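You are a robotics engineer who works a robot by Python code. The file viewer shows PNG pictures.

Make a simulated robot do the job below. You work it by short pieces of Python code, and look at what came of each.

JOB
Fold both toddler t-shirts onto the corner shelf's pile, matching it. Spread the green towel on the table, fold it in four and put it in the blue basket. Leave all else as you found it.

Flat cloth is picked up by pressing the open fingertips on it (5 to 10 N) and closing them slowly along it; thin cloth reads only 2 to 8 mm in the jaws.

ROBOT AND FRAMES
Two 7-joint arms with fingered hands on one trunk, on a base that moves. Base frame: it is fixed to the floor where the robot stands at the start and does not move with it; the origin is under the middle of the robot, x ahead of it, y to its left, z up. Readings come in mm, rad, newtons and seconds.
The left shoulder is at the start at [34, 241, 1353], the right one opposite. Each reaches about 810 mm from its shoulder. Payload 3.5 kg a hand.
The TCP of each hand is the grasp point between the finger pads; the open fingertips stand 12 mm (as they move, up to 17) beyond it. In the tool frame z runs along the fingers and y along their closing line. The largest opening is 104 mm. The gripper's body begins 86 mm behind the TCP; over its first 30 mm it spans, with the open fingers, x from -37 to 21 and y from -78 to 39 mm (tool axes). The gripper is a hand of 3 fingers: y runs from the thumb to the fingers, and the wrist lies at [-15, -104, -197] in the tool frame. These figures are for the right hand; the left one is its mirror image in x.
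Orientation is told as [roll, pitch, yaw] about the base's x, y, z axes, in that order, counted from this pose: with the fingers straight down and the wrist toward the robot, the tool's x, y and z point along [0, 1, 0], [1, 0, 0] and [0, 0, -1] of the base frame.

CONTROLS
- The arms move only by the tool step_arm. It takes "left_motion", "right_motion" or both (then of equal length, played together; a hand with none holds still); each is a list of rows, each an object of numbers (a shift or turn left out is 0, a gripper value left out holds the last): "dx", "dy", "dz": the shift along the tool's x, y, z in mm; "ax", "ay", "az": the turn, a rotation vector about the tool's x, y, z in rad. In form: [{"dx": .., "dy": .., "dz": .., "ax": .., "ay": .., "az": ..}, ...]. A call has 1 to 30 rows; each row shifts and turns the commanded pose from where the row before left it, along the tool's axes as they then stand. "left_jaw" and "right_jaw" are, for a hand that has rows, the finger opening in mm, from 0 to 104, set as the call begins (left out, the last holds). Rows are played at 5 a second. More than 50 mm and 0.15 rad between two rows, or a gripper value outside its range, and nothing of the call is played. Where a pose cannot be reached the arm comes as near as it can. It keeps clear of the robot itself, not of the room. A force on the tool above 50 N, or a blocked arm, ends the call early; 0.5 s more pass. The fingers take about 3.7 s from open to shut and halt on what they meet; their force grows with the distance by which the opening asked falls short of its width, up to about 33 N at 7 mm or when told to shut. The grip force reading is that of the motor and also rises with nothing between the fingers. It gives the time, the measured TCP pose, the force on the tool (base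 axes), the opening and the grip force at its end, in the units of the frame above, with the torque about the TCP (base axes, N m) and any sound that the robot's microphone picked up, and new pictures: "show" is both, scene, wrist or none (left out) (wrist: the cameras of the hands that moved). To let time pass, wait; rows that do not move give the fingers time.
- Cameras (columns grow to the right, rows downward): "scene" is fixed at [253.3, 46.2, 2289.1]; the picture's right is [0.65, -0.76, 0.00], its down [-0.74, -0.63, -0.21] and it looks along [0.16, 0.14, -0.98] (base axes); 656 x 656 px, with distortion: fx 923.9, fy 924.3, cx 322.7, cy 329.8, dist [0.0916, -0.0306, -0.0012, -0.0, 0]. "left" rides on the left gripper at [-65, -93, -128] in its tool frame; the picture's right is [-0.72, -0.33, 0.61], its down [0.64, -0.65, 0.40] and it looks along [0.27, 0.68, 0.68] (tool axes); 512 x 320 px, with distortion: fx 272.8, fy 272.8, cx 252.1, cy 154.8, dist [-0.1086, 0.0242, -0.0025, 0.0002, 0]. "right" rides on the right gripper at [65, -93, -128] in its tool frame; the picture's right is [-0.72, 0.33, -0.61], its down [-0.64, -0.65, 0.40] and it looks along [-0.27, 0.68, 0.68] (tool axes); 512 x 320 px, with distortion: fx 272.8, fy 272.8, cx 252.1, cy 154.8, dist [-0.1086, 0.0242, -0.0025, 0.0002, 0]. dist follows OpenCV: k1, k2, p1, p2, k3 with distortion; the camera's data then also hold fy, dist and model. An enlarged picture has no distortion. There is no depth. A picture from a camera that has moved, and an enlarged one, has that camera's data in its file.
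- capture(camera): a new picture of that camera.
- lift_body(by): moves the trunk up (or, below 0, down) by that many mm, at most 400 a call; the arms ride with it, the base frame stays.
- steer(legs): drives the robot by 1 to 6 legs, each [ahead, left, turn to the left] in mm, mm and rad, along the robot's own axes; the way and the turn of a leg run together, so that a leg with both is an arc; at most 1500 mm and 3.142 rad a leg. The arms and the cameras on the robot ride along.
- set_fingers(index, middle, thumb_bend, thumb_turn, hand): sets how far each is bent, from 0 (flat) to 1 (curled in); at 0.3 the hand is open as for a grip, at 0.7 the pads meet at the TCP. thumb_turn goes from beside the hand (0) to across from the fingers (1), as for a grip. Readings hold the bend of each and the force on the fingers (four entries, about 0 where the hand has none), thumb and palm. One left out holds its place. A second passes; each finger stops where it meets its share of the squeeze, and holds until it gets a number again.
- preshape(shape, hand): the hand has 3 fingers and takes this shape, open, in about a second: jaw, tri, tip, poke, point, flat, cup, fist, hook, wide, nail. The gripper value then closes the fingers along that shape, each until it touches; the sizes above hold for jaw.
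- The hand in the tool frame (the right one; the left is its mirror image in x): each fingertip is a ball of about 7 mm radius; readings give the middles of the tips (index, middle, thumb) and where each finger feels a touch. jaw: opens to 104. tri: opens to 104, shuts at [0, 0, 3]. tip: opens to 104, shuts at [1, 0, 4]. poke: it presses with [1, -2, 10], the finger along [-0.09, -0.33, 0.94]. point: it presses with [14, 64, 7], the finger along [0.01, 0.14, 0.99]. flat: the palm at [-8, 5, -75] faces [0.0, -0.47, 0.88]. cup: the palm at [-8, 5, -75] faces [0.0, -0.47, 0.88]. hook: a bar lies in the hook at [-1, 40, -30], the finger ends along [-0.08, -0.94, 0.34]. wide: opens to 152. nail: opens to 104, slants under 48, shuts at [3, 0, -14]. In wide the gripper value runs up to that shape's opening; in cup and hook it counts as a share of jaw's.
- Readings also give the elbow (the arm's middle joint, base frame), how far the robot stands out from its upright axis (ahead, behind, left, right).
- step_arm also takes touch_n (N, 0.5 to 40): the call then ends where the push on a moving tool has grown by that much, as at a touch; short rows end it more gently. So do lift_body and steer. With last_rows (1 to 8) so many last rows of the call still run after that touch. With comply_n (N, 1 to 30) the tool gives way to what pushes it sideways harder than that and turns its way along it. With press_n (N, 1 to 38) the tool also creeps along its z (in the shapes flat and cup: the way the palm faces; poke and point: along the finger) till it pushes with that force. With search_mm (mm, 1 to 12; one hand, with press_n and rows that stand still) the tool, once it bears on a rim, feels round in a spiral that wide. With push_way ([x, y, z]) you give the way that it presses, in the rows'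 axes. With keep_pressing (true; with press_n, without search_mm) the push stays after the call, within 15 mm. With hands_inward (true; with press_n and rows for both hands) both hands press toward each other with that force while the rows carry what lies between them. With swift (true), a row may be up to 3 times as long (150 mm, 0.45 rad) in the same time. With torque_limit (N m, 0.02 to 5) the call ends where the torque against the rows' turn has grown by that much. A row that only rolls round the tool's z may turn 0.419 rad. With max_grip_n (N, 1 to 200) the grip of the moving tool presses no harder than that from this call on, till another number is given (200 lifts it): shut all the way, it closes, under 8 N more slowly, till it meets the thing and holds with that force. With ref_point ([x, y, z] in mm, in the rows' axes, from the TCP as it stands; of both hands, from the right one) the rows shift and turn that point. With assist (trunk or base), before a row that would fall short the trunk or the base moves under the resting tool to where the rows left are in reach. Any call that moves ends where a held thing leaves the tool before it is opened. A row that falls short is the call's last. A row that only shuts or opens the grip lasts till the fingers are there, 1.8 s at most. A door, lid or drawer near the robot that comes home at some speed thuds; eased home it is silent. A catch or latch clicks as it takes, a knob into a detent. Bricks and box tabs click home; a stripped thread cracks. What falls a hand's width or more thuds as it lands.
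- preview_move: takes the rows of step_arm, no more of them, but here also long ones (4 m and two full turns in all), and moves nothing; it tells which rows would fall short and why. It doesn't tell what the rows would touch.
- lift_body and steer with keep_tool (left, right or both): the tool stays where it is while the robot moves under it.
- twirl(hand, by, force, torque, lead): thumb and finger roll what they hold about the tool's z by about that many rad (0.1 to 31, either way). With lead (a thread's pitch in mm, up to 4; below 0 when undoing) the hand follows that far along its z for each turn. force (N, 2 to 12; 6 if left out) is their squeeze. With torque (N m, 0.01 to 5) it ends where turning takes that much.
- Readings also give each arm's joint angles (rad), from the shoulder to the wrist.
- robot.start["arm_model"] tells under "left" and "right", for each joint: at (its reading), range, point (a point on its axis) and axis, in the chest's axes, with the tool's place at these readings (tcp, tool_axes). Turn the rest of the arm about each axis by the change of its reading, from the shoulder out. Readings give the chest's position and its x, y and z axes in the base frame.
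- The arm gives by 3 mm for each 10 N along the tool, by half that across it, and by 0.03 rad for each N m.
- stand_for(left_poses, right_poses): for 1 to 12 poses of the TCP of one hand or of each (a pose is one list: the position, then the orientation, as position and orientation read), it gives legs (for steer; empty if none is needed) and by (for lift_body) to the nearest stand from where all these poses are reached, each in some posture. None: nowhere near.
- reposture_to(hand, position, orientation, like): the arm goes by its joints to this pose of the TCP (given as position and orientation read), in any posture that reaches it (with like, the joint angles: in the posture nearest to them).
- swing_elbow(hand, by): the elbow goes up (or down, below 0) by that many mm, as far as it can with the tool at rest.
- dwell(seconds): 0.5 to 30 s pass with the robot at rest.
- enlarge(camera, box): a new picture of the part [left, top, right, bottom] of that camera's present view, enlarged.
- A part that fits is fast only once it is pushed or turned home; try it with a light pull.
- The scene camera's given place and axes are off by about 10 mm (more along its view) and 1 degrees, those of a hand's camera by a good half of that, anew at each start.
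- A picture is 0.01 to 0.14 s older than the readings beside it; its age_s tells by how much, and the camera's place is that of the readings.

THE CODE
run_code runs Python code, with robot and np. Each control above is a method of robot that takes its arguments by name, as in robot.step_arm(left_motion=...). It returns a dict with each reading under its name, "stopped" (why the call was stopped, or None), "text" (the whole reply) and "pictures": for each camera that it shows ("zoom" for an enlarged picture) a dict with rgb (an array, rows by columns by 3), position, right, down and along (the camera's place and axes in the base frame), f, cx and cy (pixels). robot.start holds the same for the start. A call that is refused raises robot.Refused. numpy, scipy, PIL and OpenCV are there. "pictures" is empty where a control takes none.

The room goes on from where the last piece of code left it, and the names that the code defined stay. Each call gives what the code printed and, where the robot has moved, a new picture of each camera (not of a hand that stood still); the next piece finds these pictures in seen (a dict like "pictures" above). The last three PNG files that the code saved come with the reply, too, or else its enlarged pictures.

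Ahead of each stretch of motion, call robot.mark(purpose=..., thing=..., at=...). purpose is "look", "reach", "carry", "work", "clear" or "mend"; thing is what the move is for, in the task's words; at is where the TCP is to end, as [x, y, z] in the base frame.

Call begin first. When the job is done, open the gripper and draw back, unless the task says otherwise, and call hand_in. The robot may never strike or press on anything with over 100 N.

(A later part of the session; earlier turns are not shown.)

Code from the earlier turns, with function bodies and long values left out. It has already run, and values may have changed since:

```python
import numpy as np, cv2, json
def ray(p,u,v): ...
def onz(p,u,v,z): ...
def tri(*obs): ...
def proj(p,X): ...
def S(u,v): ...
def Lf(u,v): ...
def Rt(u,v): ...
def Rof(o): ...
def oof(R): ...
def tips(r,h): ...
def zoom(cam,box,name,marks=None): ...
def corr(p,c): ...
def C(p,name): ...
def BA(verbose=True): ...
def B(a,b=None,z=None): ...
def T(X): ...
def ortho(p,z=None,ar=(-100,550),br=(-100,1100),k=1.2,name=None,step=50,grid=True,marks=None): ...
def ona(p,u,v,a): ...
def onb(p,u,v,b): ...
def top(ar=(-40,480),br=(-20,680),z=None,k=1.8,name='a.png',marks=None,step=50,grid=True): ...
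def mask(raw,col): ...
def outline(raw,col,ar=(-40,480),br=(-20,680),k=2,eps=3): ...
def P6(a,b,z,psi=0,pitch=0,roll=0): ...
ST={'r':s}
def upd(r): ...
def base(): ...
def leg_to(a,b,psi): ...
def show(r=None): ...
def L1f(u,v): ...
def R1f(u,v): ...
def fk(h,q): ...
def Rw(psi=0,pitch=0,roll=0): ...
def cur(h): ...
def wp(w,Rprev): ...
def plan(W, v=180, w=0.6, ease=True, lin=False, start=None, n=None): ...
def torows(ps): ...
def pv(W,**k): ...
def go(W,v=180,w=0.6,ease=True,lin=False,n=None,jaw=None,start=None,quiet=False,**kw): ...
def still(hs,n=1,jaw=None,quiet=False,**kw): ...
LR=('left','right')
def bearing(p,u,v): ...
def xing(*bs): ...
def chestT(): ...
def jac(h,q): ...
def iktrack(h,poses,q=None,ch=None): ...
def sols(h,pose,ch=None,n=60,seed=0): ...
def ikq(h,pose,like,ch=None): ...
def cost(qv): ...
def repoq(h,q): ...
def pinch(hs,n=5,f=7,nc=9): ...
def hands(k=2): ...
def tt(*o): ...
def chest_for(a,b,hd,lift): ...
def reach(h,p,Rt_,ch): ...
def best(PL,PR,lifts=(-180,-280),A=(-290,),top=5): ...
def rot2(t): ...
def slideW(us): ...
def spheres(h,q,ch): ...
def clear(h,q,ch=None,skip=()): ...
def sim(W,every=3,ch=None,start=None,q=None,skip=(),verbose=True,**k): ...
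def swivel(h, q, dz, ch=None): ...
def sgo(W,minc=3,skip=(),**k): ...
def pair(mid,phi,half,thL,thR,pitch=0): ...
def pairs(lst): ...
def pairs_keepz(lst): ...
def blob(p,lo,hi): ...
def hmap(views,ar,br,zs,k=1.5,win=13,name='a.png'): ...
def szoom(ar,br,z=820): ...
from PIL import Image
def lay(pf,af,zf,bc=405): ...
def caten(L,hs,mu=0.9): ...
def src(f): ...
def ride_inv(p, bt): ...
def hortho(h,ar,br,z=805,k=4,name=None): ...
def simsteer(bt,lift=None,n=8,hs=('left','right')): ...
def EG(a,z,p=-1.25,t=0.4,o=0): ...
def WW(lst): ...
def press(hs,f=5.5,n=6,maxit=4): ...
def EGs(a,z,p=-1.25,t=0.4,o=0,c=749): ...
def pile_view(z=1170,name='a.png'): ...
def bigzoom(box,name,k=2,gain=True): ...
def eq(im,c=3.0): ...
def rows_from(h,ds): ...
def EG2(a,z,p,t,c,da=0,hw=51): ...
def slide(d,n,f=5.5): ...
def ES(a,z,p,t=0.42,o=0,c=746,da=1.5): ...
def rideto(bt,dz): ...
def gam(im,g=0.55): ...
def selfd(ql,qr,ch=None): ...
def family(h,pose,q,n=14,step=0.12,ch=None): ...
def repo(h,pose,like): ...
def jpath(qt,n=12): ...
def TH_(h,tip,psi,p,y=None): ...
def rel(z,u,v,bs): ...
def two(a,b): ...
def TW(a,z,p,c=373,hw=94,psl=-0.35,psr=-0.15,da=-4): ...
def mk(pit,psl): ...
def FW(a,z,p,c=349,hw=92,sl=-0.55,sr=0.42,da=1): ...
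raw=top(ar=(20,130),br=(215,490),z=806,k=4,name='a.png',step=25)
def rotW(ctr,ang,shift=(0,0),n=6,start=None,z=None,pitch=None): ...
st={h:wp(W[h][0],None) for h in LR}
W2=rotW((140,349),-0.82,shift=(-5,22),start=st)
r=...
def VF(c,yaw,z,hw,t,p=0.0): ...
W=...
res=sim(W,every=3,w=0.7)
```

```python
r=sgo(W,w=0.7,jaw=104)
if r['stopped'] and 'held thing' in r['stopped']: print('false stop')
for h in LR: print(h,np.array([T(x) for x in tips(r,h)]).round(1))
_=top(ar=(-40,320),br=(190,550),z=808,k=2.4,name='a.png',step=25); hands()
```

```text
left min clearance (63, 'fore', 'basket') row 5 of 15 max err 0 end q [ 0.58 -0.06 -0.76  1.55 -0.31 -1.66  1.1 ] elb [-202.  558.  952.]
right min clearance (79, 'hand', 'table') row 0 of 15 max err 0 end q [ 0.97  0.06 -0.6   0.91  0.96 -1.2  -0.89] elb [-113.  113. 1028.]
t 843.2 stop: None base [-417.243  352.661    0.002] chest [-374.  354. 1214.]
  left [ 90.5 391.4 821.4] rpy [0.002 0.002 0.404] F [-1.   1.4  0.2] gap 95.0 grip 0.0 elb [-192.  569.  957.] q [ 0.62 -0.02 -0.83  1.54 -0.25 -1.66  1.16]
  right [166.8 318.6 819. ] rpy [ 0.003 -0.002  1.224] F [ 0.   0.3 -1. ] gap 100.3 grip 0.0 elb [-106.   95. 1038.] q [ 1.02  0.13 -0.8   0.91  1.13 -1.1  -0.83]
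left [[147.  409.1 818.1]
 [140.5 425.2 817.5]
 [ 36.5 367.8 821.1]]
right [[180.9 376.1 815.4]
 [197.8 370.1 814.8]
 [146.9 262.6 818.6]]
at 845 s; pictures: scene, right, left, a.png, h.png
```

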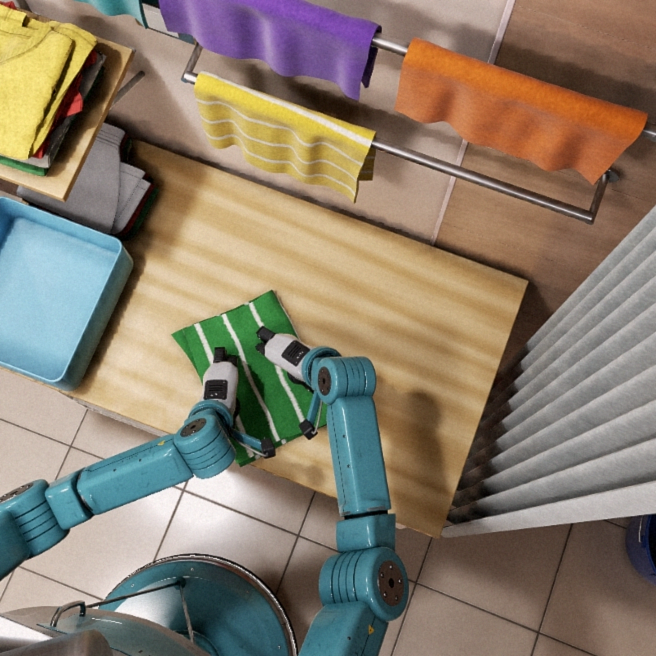

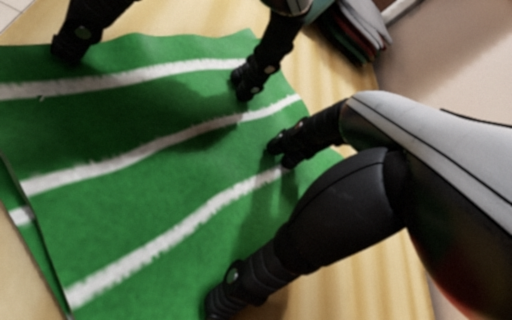

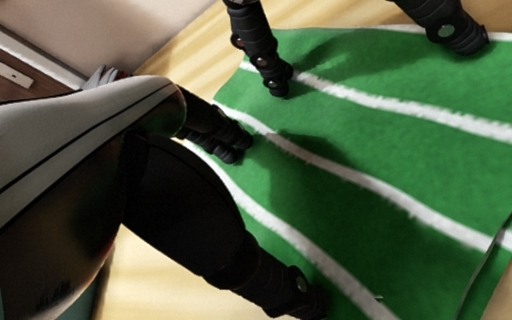

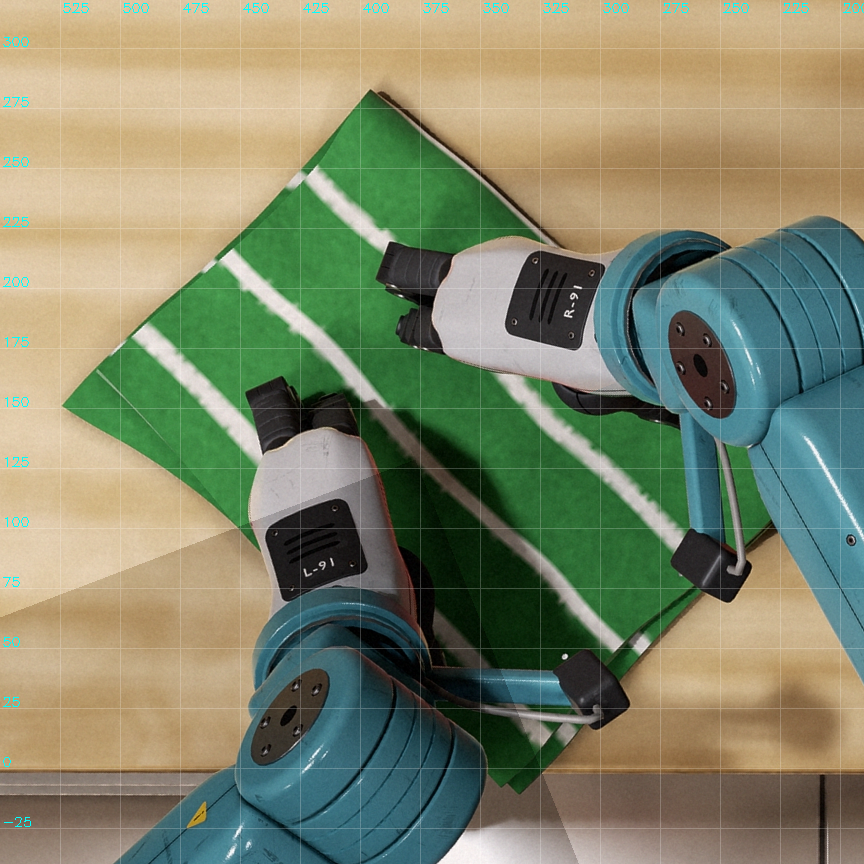

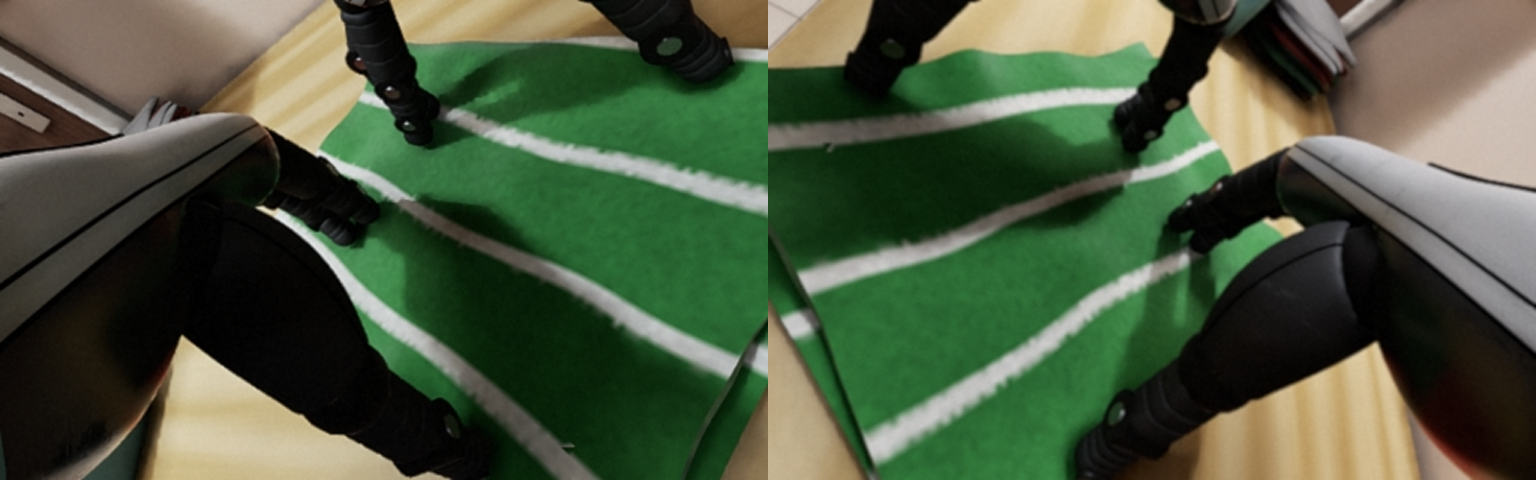

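```python
robot.mark(purpose="work",thing="green towel: finish the turn, short side over the table's edge",at=list(B(82,439,815)))
r=go(WW([VF((129,355),0.82,817.5,54,0.41,-0.03)]),n=2,quiet=True)
r=press(LR,f=4.5,n=3)
zl,zr=cur('left')[0][2],cur('right')[0][2]
def VZ(c,yaw):
    a,b=VF(c,yaw,0,54,0.41,-0.03); return (a[0],a[1],zl,*a[3:]),(b[0],b[1],zr,*b[3:])
W=WW([VZ((128,365),0.5),VZ((125,376),0.18),VZ((117,385),-0.08),VZ((100,385),-0.04),VZ((82,385),0.0)])
if not r['stopped']: r=sgo(W,n=18,press_n=4.5)
for h in LR: print(h,np.array([T(x) for x in tips(r,h)]).round(1))
_=top(ar=(-70,260),br=(220,550),z=808,k=2.6,name='a.png',step=25); hands()
```

```text
pressed [(815.6, 3.8), (814.0, 4.6)]
left min clearance (73, 'fore', 'basket') row 15 of 18 max err 0 end q [ 0.62  0.42 -0.84  1.79  0.35 -1.19  0.49] elb [-203.  698.  970.]
right min clearance (80, 'hand', 'table') row 0 of 18 max err 0 end q [ 0.6   0.21 -0.82  1.69  0.2  -1.25  0.47] elb [-200.   72.  954.]
t 852.3 stop: None base [-417.21   352.756    0.002] chest [-374.  354. 1214.]
  left [ 83.7 439.5 815.4] rpy [ 0.01  -0.031 -0.408] F [2.4 1.2 4.7] gap 89.0 grip 0.1 elb [-204.  695.  968.] q [ 0.6   0.41 -0.82  1.78  0.33 -1.2   0.48]
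  right [ 84.4 330.9 813.3] rpy [-0.    -0.04   0.407] F [4.6 0.6 5.7] gap 98.6 grip 0.0 elb [-203.   76.  951.] q [ 0.58  0.2  -0.79  1.69  0.18 -1.24  0.45]
left [[134.2 410.9 814.8]
 [143.6 426.  813.8]
 [ 35.1 461.8 812.5]]
right [[127.2 355.5 810.7]
 [143.3 343.6 811.4]
 [ 25.7 305.3 812.3]]
at 854 s; pictures: scene, right, left, a.png, h.png
```

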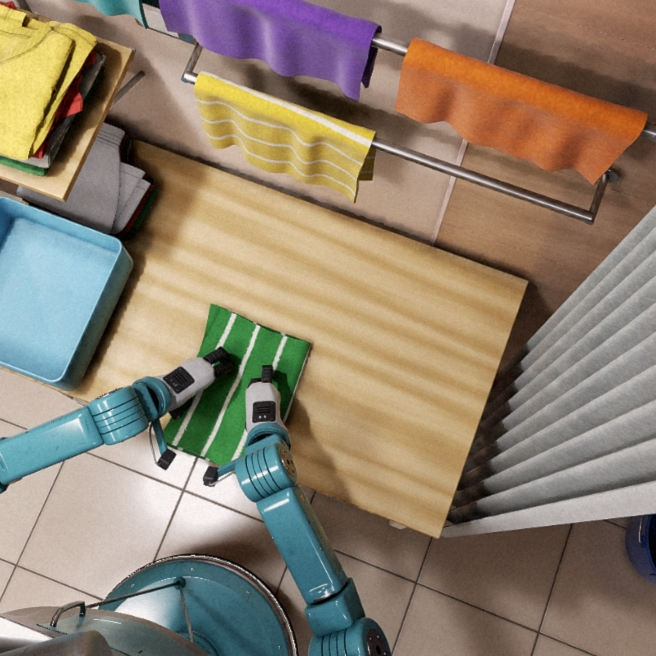

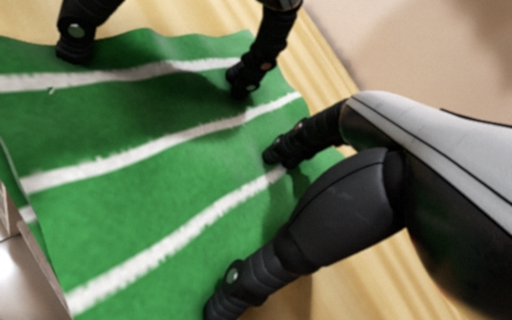

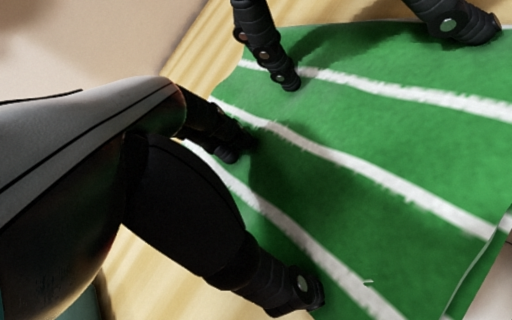

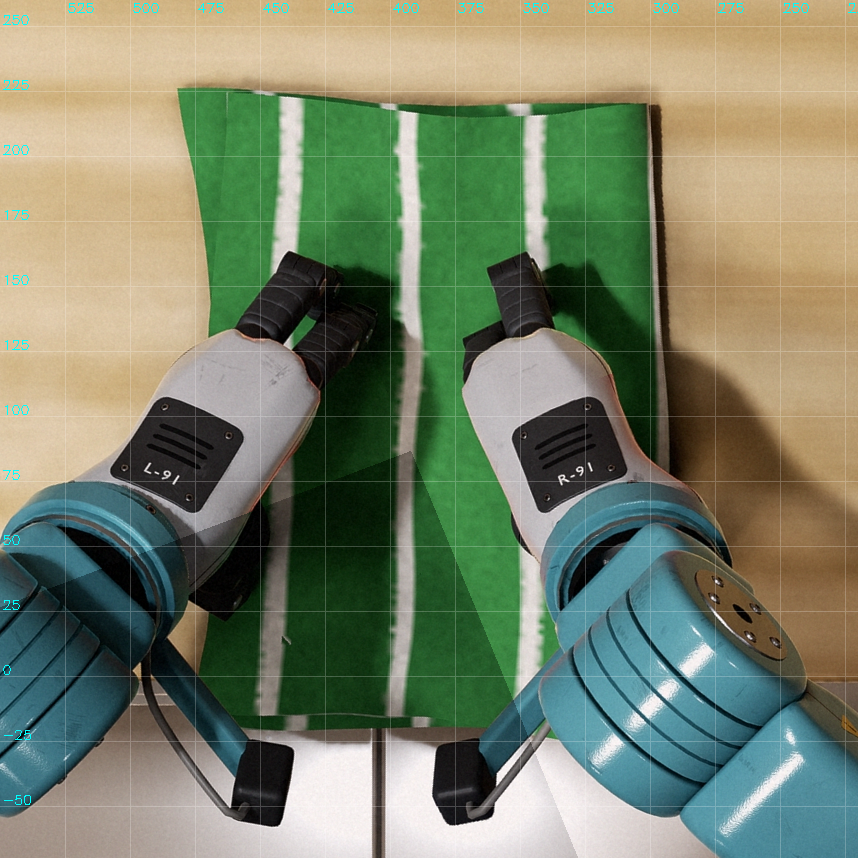

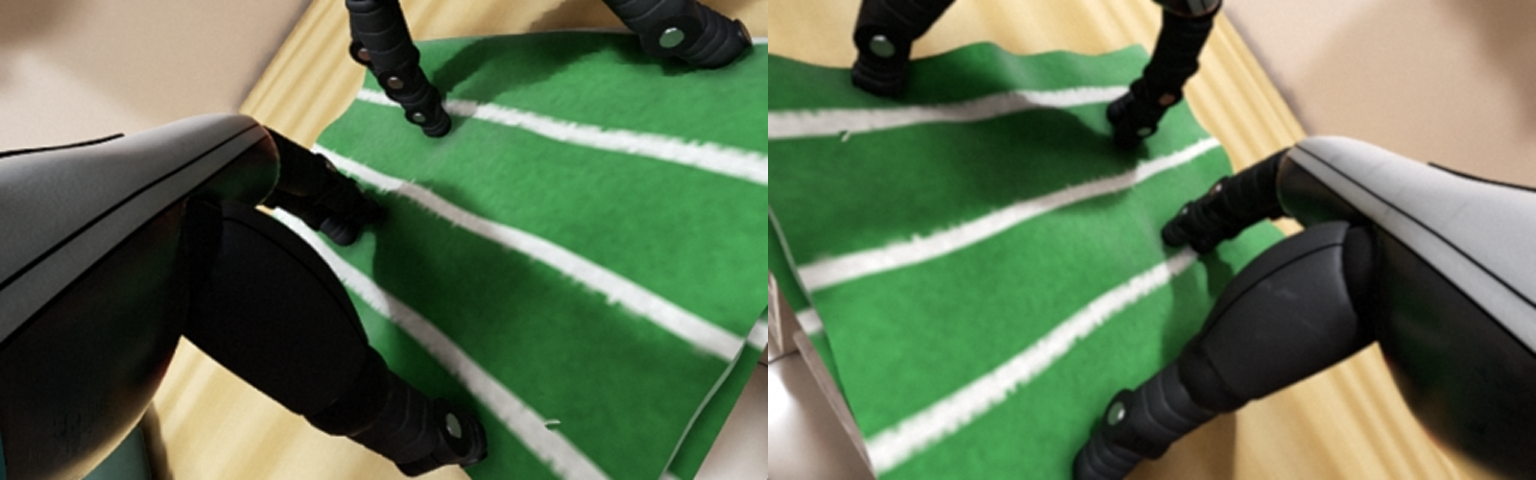

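```python
r=slide(np.array([-12.,0,0]),3,f=4.5)
bl,br_=450,318
robot.mark(purpose="reach",thing="green towel: both corners of its overhanging short side",at=list(B(-10,450,819)))
pl_,pr_=cur('left')[0],cur('right')[0]
W=WW([((pl_[0],pl_[1],838,-0.41,-0.04,0),(pr_[0],pr_[1],838,0.41,-0.04,0)),EG(10,868,-0.35,.42,0),EG(-48,862,-0.8,.44,10),EG(-58,805,-1.2,.42,12)])
res=sim(W,every=3)
print([selfd(a[0],b[0])[0] for a,b in zip(res['left'][0],res['right'][0])])
```

```text
t 857.1 stop: None base [-417.243  352.661    0.002] chest [-374.  354. 1214.]
  left [ 71.9 439.1 815.6] rpy [ 0.01  -0.03  -0.408] F [2.6 1.1 5.9] gap 89.3 grip 0.2 elb [-211.  698.  965.] q [ 0.58  0.42 -0.82  1.83  0.31 -1.22  0.49]
  right [ 72.  330.8 813.4] rpy [ 0.    -0.04   0.409] F [ 4.5 -0.6  6. ] gap 98.9 grip 0.1 elb [-211.   72.  947.] q [ 0.55  0.21 -0.8   1.74  0.17 -1.26  0.46]
left min clearance (82, 'hand', 'table') row 0 of 12 max err 0 end q [-0.41 -0.18  0.1   1.61 -0.78  0.95  0.58] elb [-481.  542.  941.]
   0 [ 72. 439. 816.] elb [-211.  698.  965.] q [ 0.58  0.42 -0.82  1.83  0.31 -1.22  0.49] err 0 0.0 (82, 'hand', 'table')
   3 [ 35. 446. 863.] elb [-258.  736.  961.] q [ 0.41  0.55 -0.78  2.16  0.16 -1.15  0.59] err 0 0.0 (117, 'thumb', 'unit')
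   6 [-26. 456. 866.] elb [-378.  765.  962.] q [-0.06  0.66 -0.68  2.31 -0.4  -0.68  0.81] err 0 0.0 (128, 'thumb', 'unit')
   9 [-53. 461. 854.] elb [-510.  633.  954.] q [-0.52  0.14 -0.2   2.1  -1.02  0.23  1.  ] err 0 0.0 (126, 'thumb', 'unit')
   12 [-58. 462. 805.] elb [-481.  542.  941.] q [-0.41 -0.18  0.1   1.61 -0.78  0.95  0.58] err 0 0.0 (106, 'fing', 'unit')
right min clearance (79, 'hand', 'table') row 0 of 12 max err 0 end q [-0.41 -0.33  0.07  1.57 -0.88  0.96  0.51] elb [-475.  210.  951.]
   0 [ 72. 331. 813.] elb [-211.   72.  947.] q [ 0.55  0.21 -0.8   1.74  0.17 -1.26  0.46] err 0 0.0 (79, 'hand', 'table')
   3 [ 35. 323. 863.] elb [-253.   38.  936.] q [ 0.41  0.32 -0.8   2.08  0.02 -1.24  0.53] err 0 0.0 (125, 'hand', 'table')
   6 [-26. 312. 866.] elb [-366.   -3.  932.] q [ 0.01  0.47 -0.8   2.25 -0.47 -0.78  0.74] err 0 0.0 (132, 'hand', 'table')
   9 [-53. 307. 854.] elb [-512.  140.  954.] q [-0.52 -0.06 -0.26  2.06 -1.31  0.26  1.08] err 0 0.0 (132, 'hand', 'table')
   12 [-58. 306. 805.] elb [-475.  210.  951.] q [-0.41 -0.33  0.07  1.57 -0.88  0.96  0.51] err 0 0.0 (112, 'hand', 'table')
[21, 23, 37, 59, 79, 93, 105, 116, 126, 128, 127, 124, 121]
at 857 s; pictures: scene, right, left
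```

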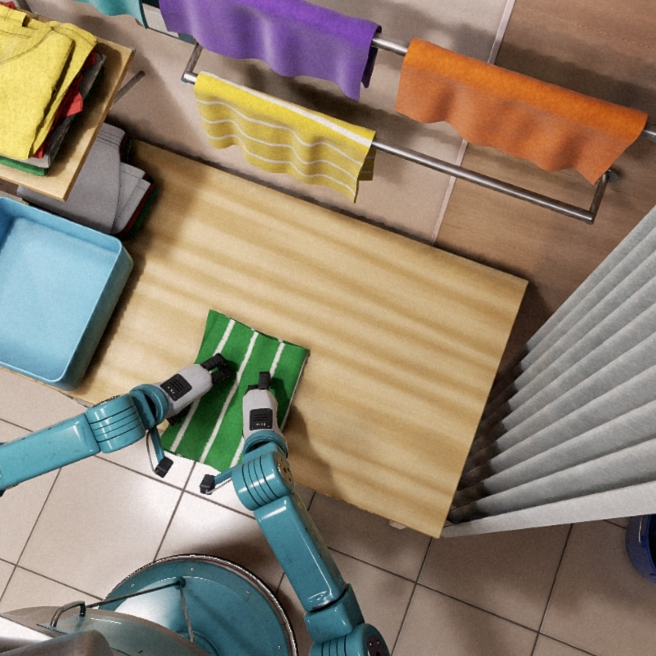

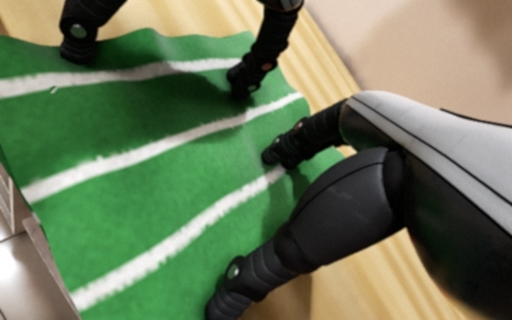

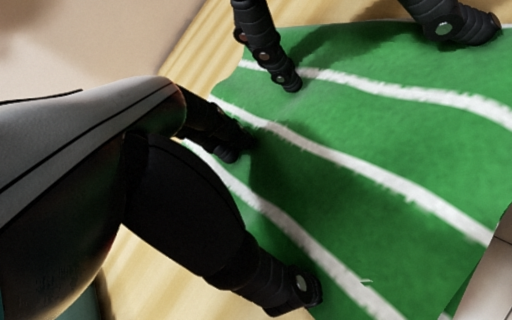

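```python
Wf=WW([((pl_[0],pl_[1],838,-0.41,-0.04,0),(pr_[0],pr_[1],838,0.41,-0.04,0)),EG(10,868,-0.35,.42,0),EG(-48,862,-0.8,.44,10),EG(-58,805,-1.2,.42,12),EG(-18,790,o=4),EG(8,805),EG(12,818),EG(5,833),EG(-10,819),EG(5,865,-1.05),EG(60,920,-0.6)])
print(pv(Wf))
```

```text
21 rows: every row is in reach
left fingertips at the last pose, as now bent (base frame): [[331.0, 372.0, 948.0], [334.0, 389.0, 947.0], [240.0, 382.0, 886.0]]
right fingertips at the last pose, as now bent (base frame): [[356.0, 291.0, 940.0], [373.0, 283.0, 945.0], [288.0, 221.0, 882.0]]
{'stopped': None, 'text': 'every row is in reach\nleft fingertips at the last pose, as now bent (base frame): [[331.0, 372.0, 948.0], [334.0, 389.0, 947.0], [240.0, 382.0, 886.0]]\nright fingertips at the last pose, as now bent (base frame): [[356.0, 291.0, 940.0], [373.0, 283.0, 945.0], [288.0, 221.0, 882.0]]', 'every row is in reach': '', 'left fingertips at the last pose, as now bent (base frame)': [[331.0, 372.0, 948.0], [334.0, 389.0, 947.0], [240.0, 382.0, 886.0]], 'right fingertips at the last pose, as now bent (base frame)': [[356.0, 291.0, 940.0], [373.0, 283.0, 945.0], [288.0, 221.0, 882.0]], 'pictures': {}}
at 859 s; pictures: scene
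```

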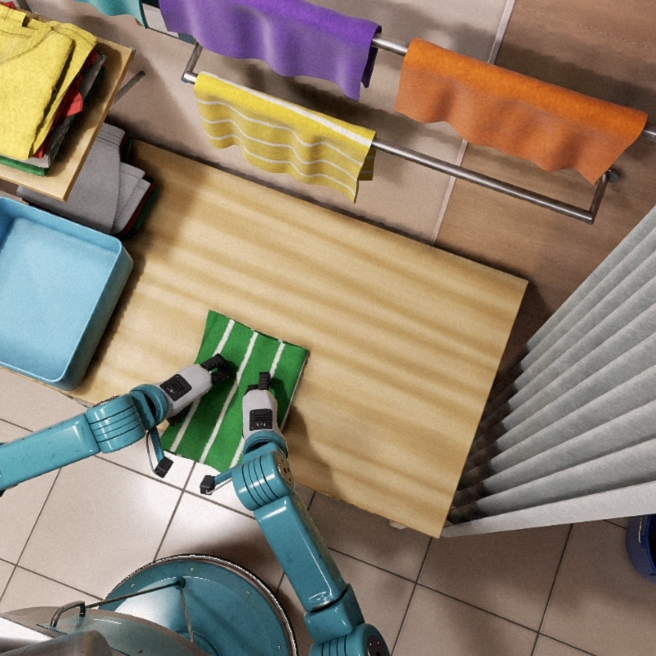

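```python
r=sgo(W,n=15)
if r['stopped']: print('STOP')
for h in LR: print(h,np.array([T(x) for x in tips(r,h)]).round(1))
_=top(ar=(-70,240),br=(230,540),z=806,k=2.8,name='a.png',step=25); hands()
```

```text
left min clearance (82, 'hand', 'table') row 0 of 15 max err 0 end q [-0.41 -0.18  0.09  1.61 -0.77  0.94  0.58] elb [-481.  544.  941.]
right min clearance (79, 'hand', 'table') row 0 of 15 max err 0 end q [-0.41 -0.33  0.07  1.57 -0.88  0.96  0.51] elb [-475.  209.  951.]
t 865.3 stop: None base [-417.243  352.661    0.002] chest [-374.  354. 1214.]
  left [-59.8 462.2 802.6] rpy [-0.01  -1.199 -0.41 ] F [-8.8 -3.7 -0.3] gap 97.0 grip 0.1 elb [-485.  574.  939.] q [-0.42 -0.06 -0.02  1.6  -0.58  0.87  0.45]
  right [-59.8 305.4 803.3] rpy [-0.016 -1.183  0.437] F [1.  0.2 0.5] gap 104.0 grip 0.2 elb [-358.  -11.  935.] q [ 0.07  0.51 -1.16  1.58 -2.13 -1.01  2.38]
left [[-41.1 447.3 855.5]
 [-32.7 462.  856.5]
 [-78.8 470.6 747.4]]
right [[-39.9 320.9 855.6]
 [-31.2 305.9 856.4]
 [-79.  296.3 747.4]]
at 866 s; pictures: scene, right, left, a.png, h.png
```

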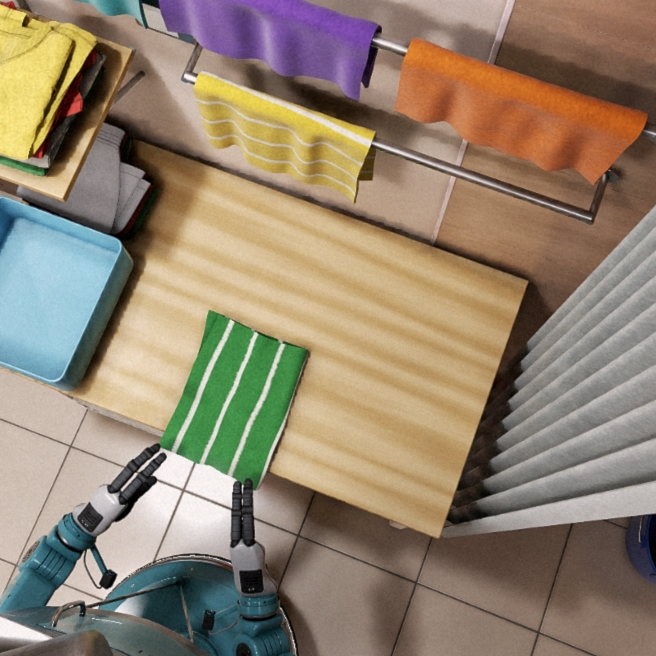

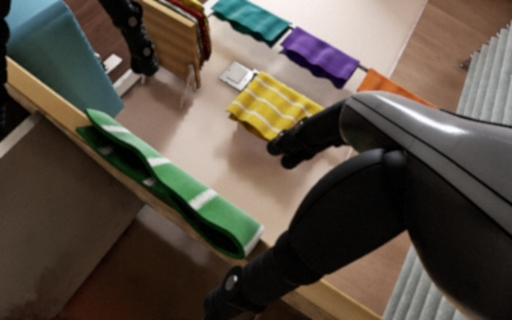

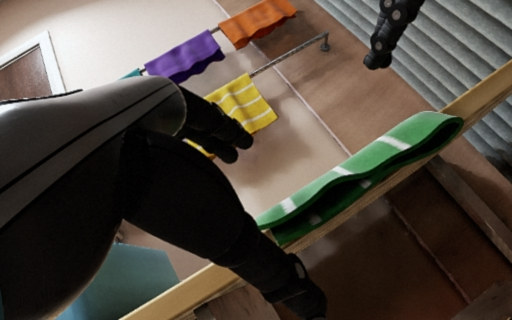

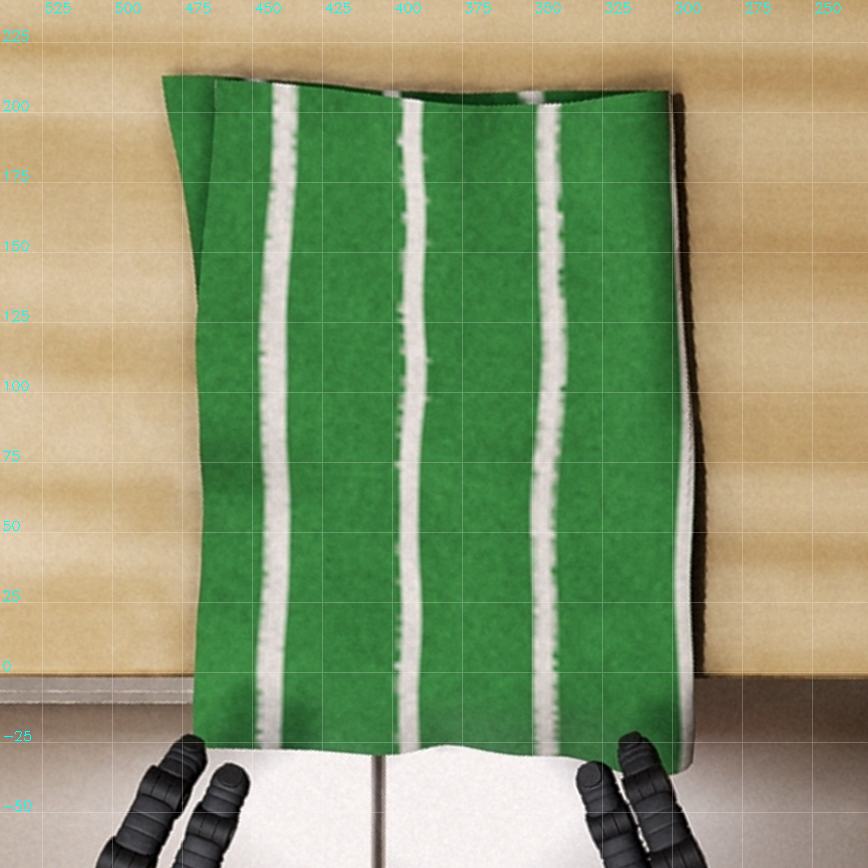

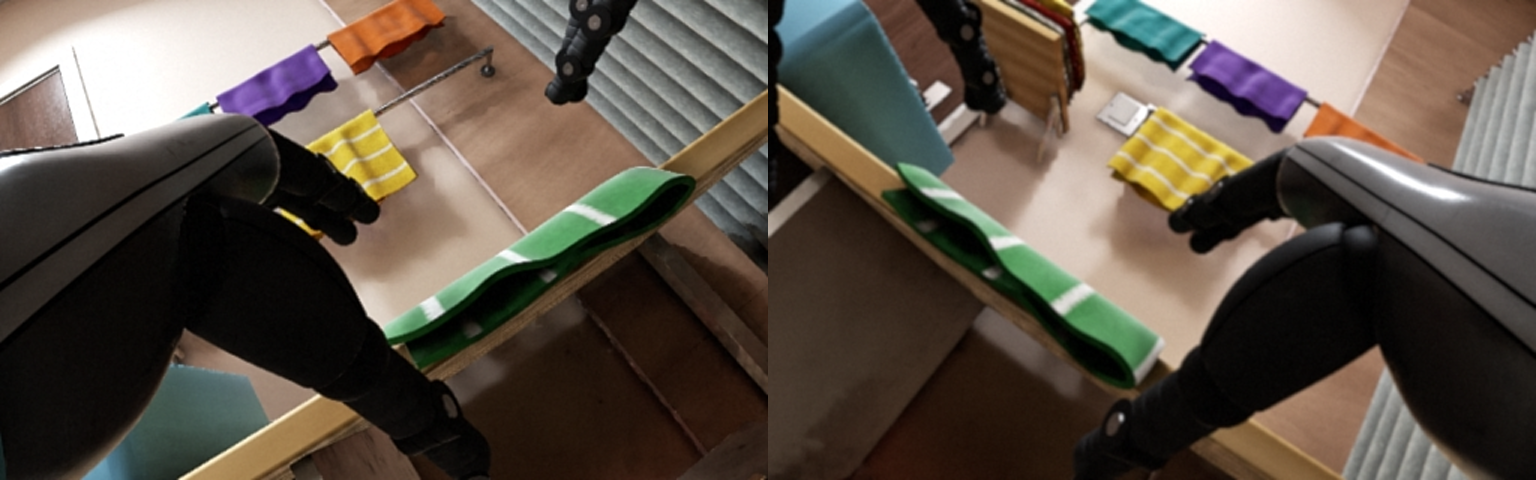

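```python
bl,br_=450,316
r=sgo(WW([EG(-18,790,o=4),EG(8,805),EG(12,818),EG(5,833)]),jaw=104,v=110)
for h in LR: print(h,np.array([T(x) for x in tips(r,h)]).round(1))
hands()
```

```text
left min clearance (46, 'thumb', 'unit') row 4 of 6 max err 0 end q [-0.27 -0.09 -0.05  1.59 -0.6   0.77  0.48] elb [-441.  565.  923.]
right min clearance (50, 'hand', 'table') row 4 of 6 max err 0 end q [ 0.19  0.44 -1.11  1.54 -2.1  -0.96  2.4 ] elb [-323.    8.  929.]
t 870.0 stop: None base [-417.243  352.661    0.002] chest [-374.  354. 1214.]
  left [  4.8 450.5 832.7] rpy [ 0.002 -1.248 -0.401] F [-7.2 -4.4 -1.9] gap 97.0 grip 0.0 elb [-438.  604.  920.] q [-0.25  0.05 -0.2   1.59 -0.3   0.7   0.27]
  right [  4.7 315.5 832.6] rpy [-0.002 -1.253  0.4  ] F [ 0.7 -0.2  0.1] gap 104.0 grip 0.1 elb [-323.    8.  929.] q [ 0.19  0.44 -1.12  1.53 -2.1  -0.96  2.4 ]
left [[ 21.3 436.8 886.7]
 [ 29.4 451.6 887.8]
 [-11.8 457.6 776.5]]
right [[ 21.7 328.7 886.5]
 [ 29.9 313.6 887.3]
 [-11.2 308.7 775.3]]
at 870 s; pictures: scene, right, left, h.png
```

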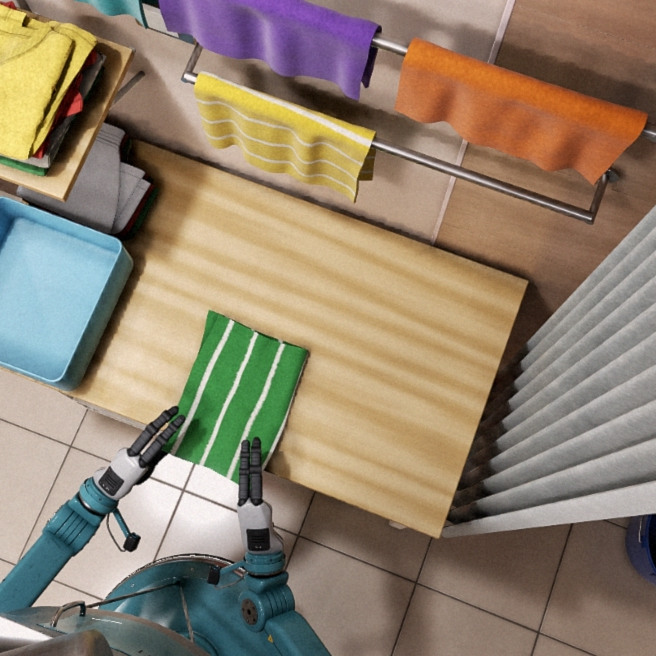

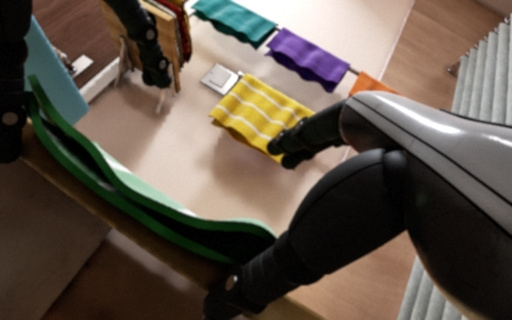

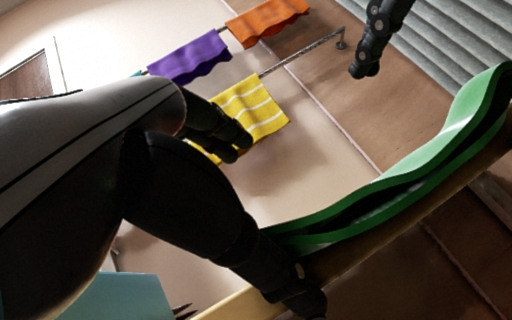

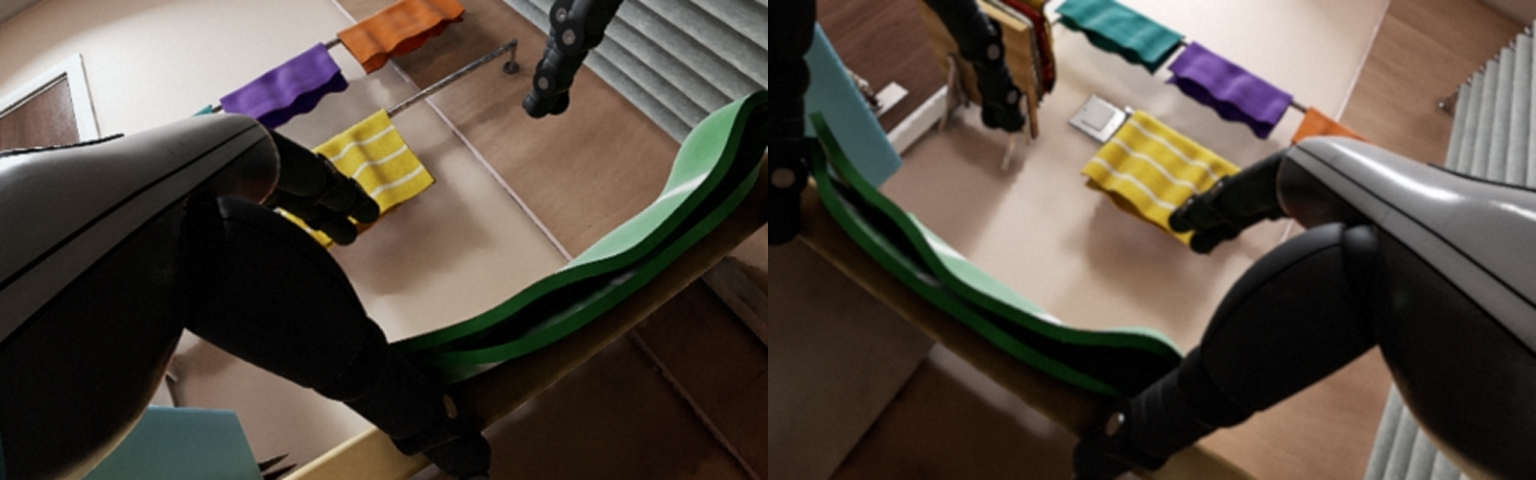

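```python
r=go(WW([EG(-11,819)]),n=17,jaw=0,ease=False)
for h in LR: print(h,r[h+'_fingertips'],np.array([T(x) for x in tips(r,h)]).round(1))
_=top(ar=(-70,240),br=(230,540),z=806,k=2.8,name='a.png',step=25); hands()
```

```text
t 876.2 stop: None base [-417.243  352.661    0.002] chest [-374.  354. 1214.]
  left [-10.3 448.8 819.2] rpy [ 0.004 -1.25  -0.401] F [-8.  -4.5 -1.1] gap 44.0 grip 0.0 elb [-444.  601.  922.] q [-0.27  0.04 -0.2   1.54 -0.3   0.77  0.25]
  right [-10.3 317.1 819.1] rpy [ 0.002 -1.246  0.397] F [0.6 0.2 0.5] gap 37.8 grip 0.1 elb [-328.   11.  927.] q [ 0.17  0.43 -1.14  1.5  -2.13 -1.    2.41]
left [[-6.2, 2.4, 3.0], [10.4, 5.0, 4.4], [0.2, -52.8, 3.3]] [[ -9.3 441.7 820.5]
 [ -0.9 456.2 822.6]
 [-22.6 454.3 768.1]]
right [[5.8, 55.9, 3.6], [-10.8, 2.4, 5.1], [-0.5, -22.8, 2.7]] [[  7.  330.7 870.9]
 [ -1.  309.3 819.7]
 [-14.5 314.8 796.6]]
at 877 s; pictures: scene, right, left, a.png, h.png
```

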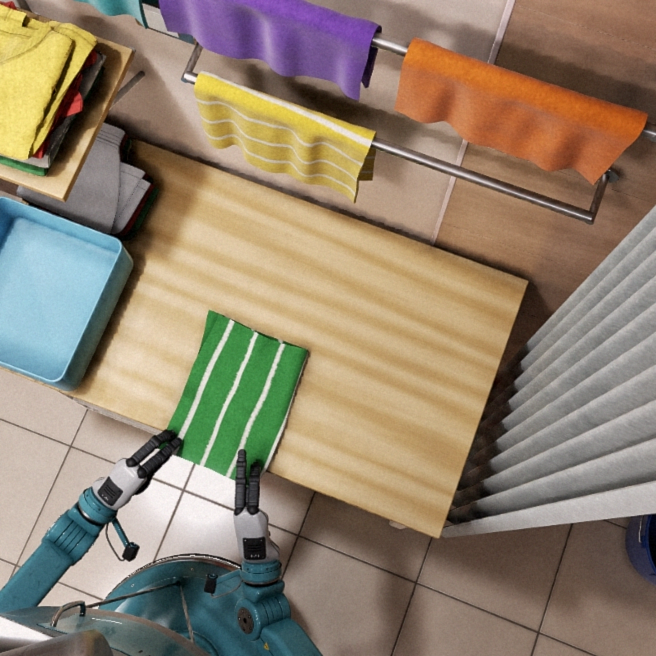

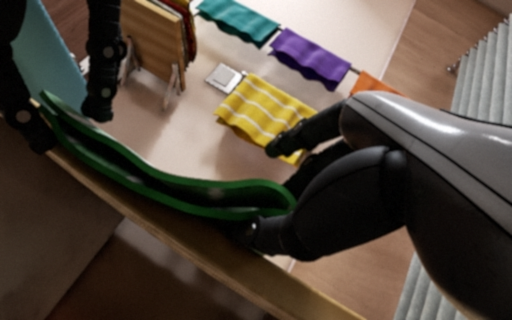

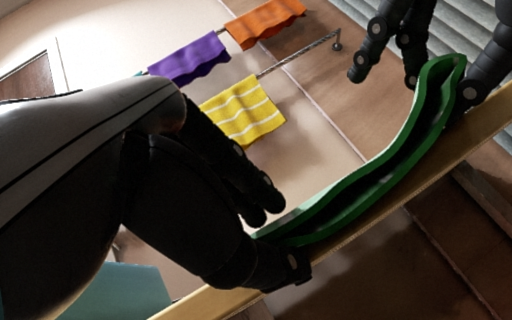

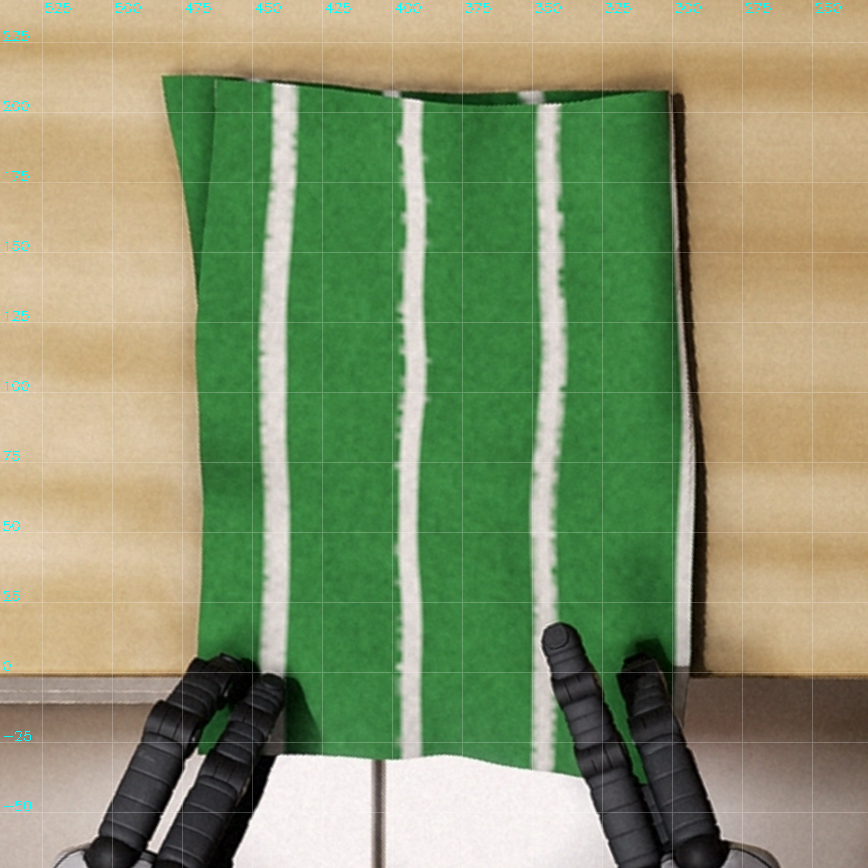

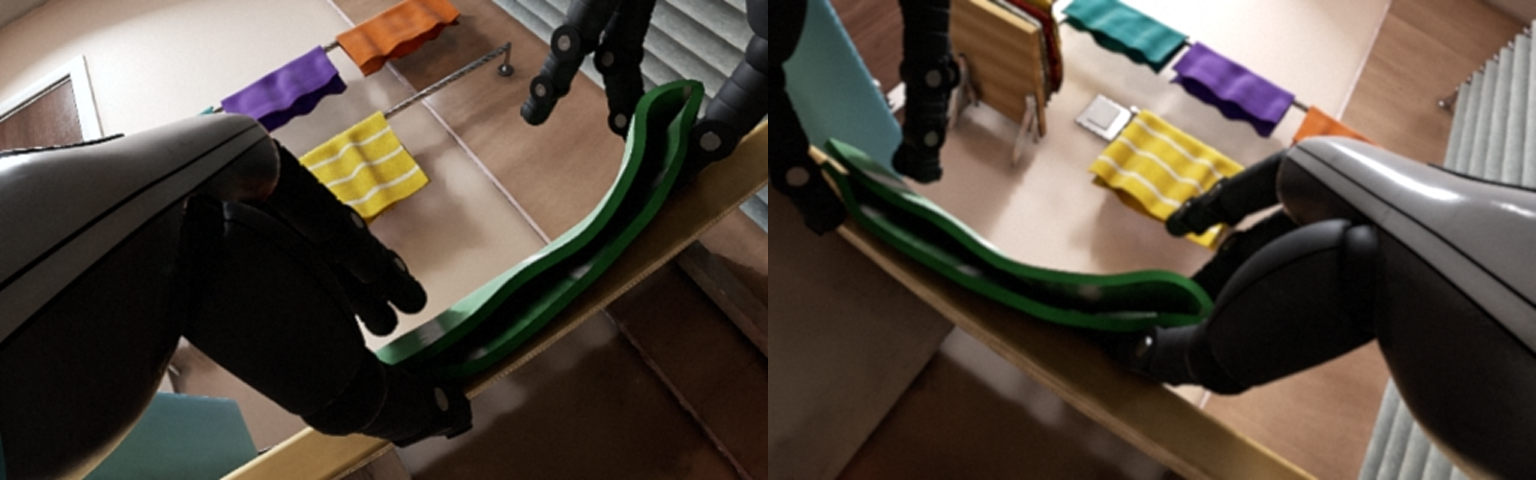

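```python
for h in LR: print(h,{k:v for k,v in r.items() if k.startswith(h)})
r=upd(robot.dwell(seconds=0.5)); show()
for h in LR: print(h,r[h+'_fingertips'],r[h+'_bend'],r[h+'_finger forces'])
print(r['text'])
```

```text
left {'left_position': [218.6, 356.8, 819.2], 'left_orientation': [0.004, -1.25, -0.068], 'left_ft_force': [-6.1, -6.9, -1.1], 'left_moment': [-0.16, -0.06, 1.25], 'left_finger_gap': 44.0, 'left_grip_force': 0.0, 'left_shape': 'jaw', 'left_bend': [0.71, 0.71, 0.34, 0.98], 'left_finger forces': [0.0, 0.1, 0.0, 0.0, 0.0, 0.0], 'left_fingertips': [[-6.2, 2.4, 3.0], [10.4, 5.0, 4.4], [0.2, -52.8, 3.3]], 'left_joint angles': [-0.272, 0.038, -0.195, 1.545, -0.3, 0.766, 0.246], 'left_elbow': [-241.0, 359.0, 922.0], "left joints allow a turn about the tool's z of": [1.745, -0.175]}
right {'right_position': [261.6, 232.3, 819.1], 'right_orientation': [0.002, -1.246, 0.73], 'right_ft_force': [0.5, 0.4, 0.5], 'right_moment': [0.02, 0.08, 0.07], 'right_finger_gap': 37.8, 'right_grip_force': 0.1, 'right_shape': 'jaw', 'right_bend': [0.32, 0.71, 0.59, 1.0], 'right_finger forces': [0.0, 0.0, 0.1, 0.0, 0.0, 0.0], 'right_fingertips': [[5.8, 55.9, 3.6], [-10.8, 2.4, 5.1], [-0.5, -22.8, 2.7]], 'right_joint angles': [0.168, 0.433, -1.141, 1.497, -2.128, -1.004, 2.414], 'right_elbow': [61.0, -161.0, 927.0], "right joints allow a turn about the tool's z of": [1.745, -2.618]}
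t 878.6 stop: None base [-417.243  352.661    0.002] chest [-374.  354. 1214.]
  left [-10.1 448.6 819.4] rpy [ 0.    -1.25  -0.399] F [-7.5 -5.5 -0.8] gap 0.0 grip 32.8 elb [-444.  600.  922.] q [-0.27  0.04 -0.2   1.55 -0.3   0.76  0.25]
  right [-10.  317.2 819. ] rpy [-0.005 -1.246  0.403] F [0.7 0.7 0.9] gap 0.0 grip 32.6 elb [-328.   11.  927.] q [ 0.17  0.43 -1.14  1.5  -2.13 -1.    2.41]
left [[-6.1, -0.1, 2.7], [9.9, -1.6, 3.4], [-0.8, -14.8, 4.2]] [0.71, 0.72, 0.66, 1.0] [0.1, 0.1, 0.1, 0.0, 0.0, 0.0]
right [[5.6, 29.9, 7.1], [-10.9, -4.0, 2.6], [8.3, 15.5, -6.1]] [0.5, 0.73, 0.81, 1.0] [0.1, 0.0, 0.0, 0.0, 0.1, 0.0]
clock: 878.6
left_position: [218.8, 356.7, 819.4]
left_orientation: [0.0, -1.25, -0.066]
left_ft_force: [-5.3, -7.7, -0.8]
left_mean force: [-5.39, -7.78, -0.9]
left_moment: [-0.18, -0.11, 1.25]
left_finger_gap: 0.0
left_grip_force: 32.8
left_shape: jaw
left_bend: [0.71, 0.72, 0.66, 1.0]
left_finger forces: [0.1, 0.1, 0.1, 0.0, 0.0, 0.0]
left_fingertips: [[-6.1, -0.1, 2.7], [9.9, -1.6, 3.4], [-0.8, -14.8, 4.2]]
left_joint angles: [-0.272, 0.038, -0.197, 1.546, -0.3, 0.764, 0.246]
left_elbow: [-241.0, 358.0, 922.0]
right_position: [261.9, 232.5, 819.0]
right_orientation: [-0.005, -1.246, 0.736]
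right_ft_force: [0.4, 0.9, 0.9]
right_mean force: [0.37, 1.01, 0.56]
right_moment: [-0.1, 0.1, 0.11]
right_finger_gap: 0.0
right_grip_force: 32.6
right_shape: jaw
right_bend: [0.5, 0.73, 0.81, 1.0]
right_finger forces: [0.1, 0.0, 0.0, 0.0, 0.1, 0.0]
right_fingertips: [[5.6, 29.9, 7.1], [-10.9, -4.0, 2.6], [8.3, 15.5, -6.1]]
right_joint angles: [0.168, 0.433, -1.14, 1.497, -2.128, -1.004, 2.412]
right_elbow: [61.0, -161.0, 927.0]
trunk travel left (down, up): [-307.0, 447.0]
robot x, y, heading: [-134.6, 132.9, 0.335]
stands out: [430.0, 240.0, 300.0, 420.0]
chest position: [-94.1, 148.6, 1213.6]
chest axes: [[0.9379, 0.3251, -0.1213], [-0.3275, 0.9448, 0.0], [0.1146, 0.0397, 0.9926]]
stops so far: 1
at 879 s; pictures: scene, right, left
```

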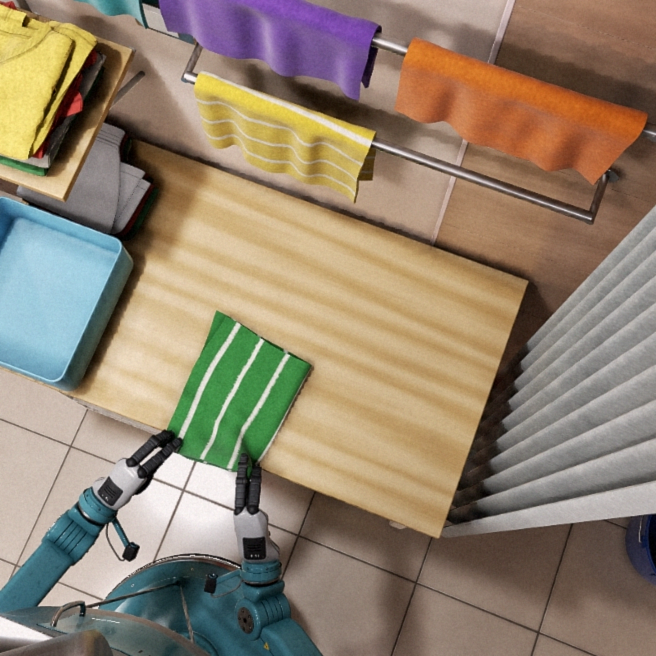

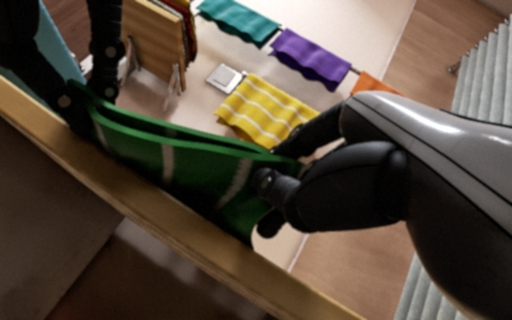

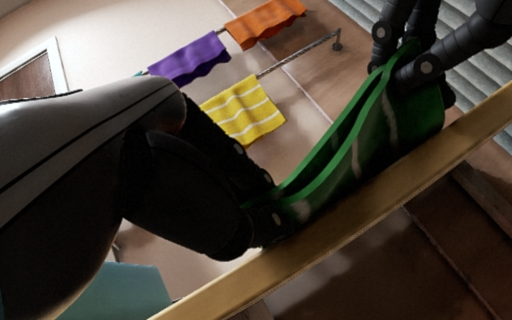

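```python
for h in LR: print(h,np.array([T(x) for x in tips(r,h)]).round(1))
_=top(ar=(-70,240),br=(230,540),z=806,k=2.8,name='a.png',step=25)
z1=robot.enlarge(camera='left',box=[330,0,490,160])['pictures']['zoom']; z2=robot.enlarge(camera='right',box=[200,110,360,260])['pictures']['zoom']; z3=robot.enlarge(camera='right',box=[0,30,160,170])['pictures']['zoom']; z4=robot.enlarge(camera='left',box=[200,140,360,270])['pictures']['zoom']
g=lambda im:(255*(im/255.)**0.55).astype(np.uint8)
Image.fromarray(np.vstack([np.hstack([g(z1['rgb']),g(z2['rgb'])]),np.hstack([g(z4['rgb']),g(z3['rgb'])])])).resize((1433,896)).save('z.png')
```

```text
left [[-10.1 442.  818.5]
 [ -3.7 456.7 816.8]
 [-11.  448.2 804. ]]
right [[  2.8 328.7 845.1]
 [ -4.6 307.6 814.4]
 [-14.  324.5 835.6]]
at 879 s; pictures: a.png, z.png
```

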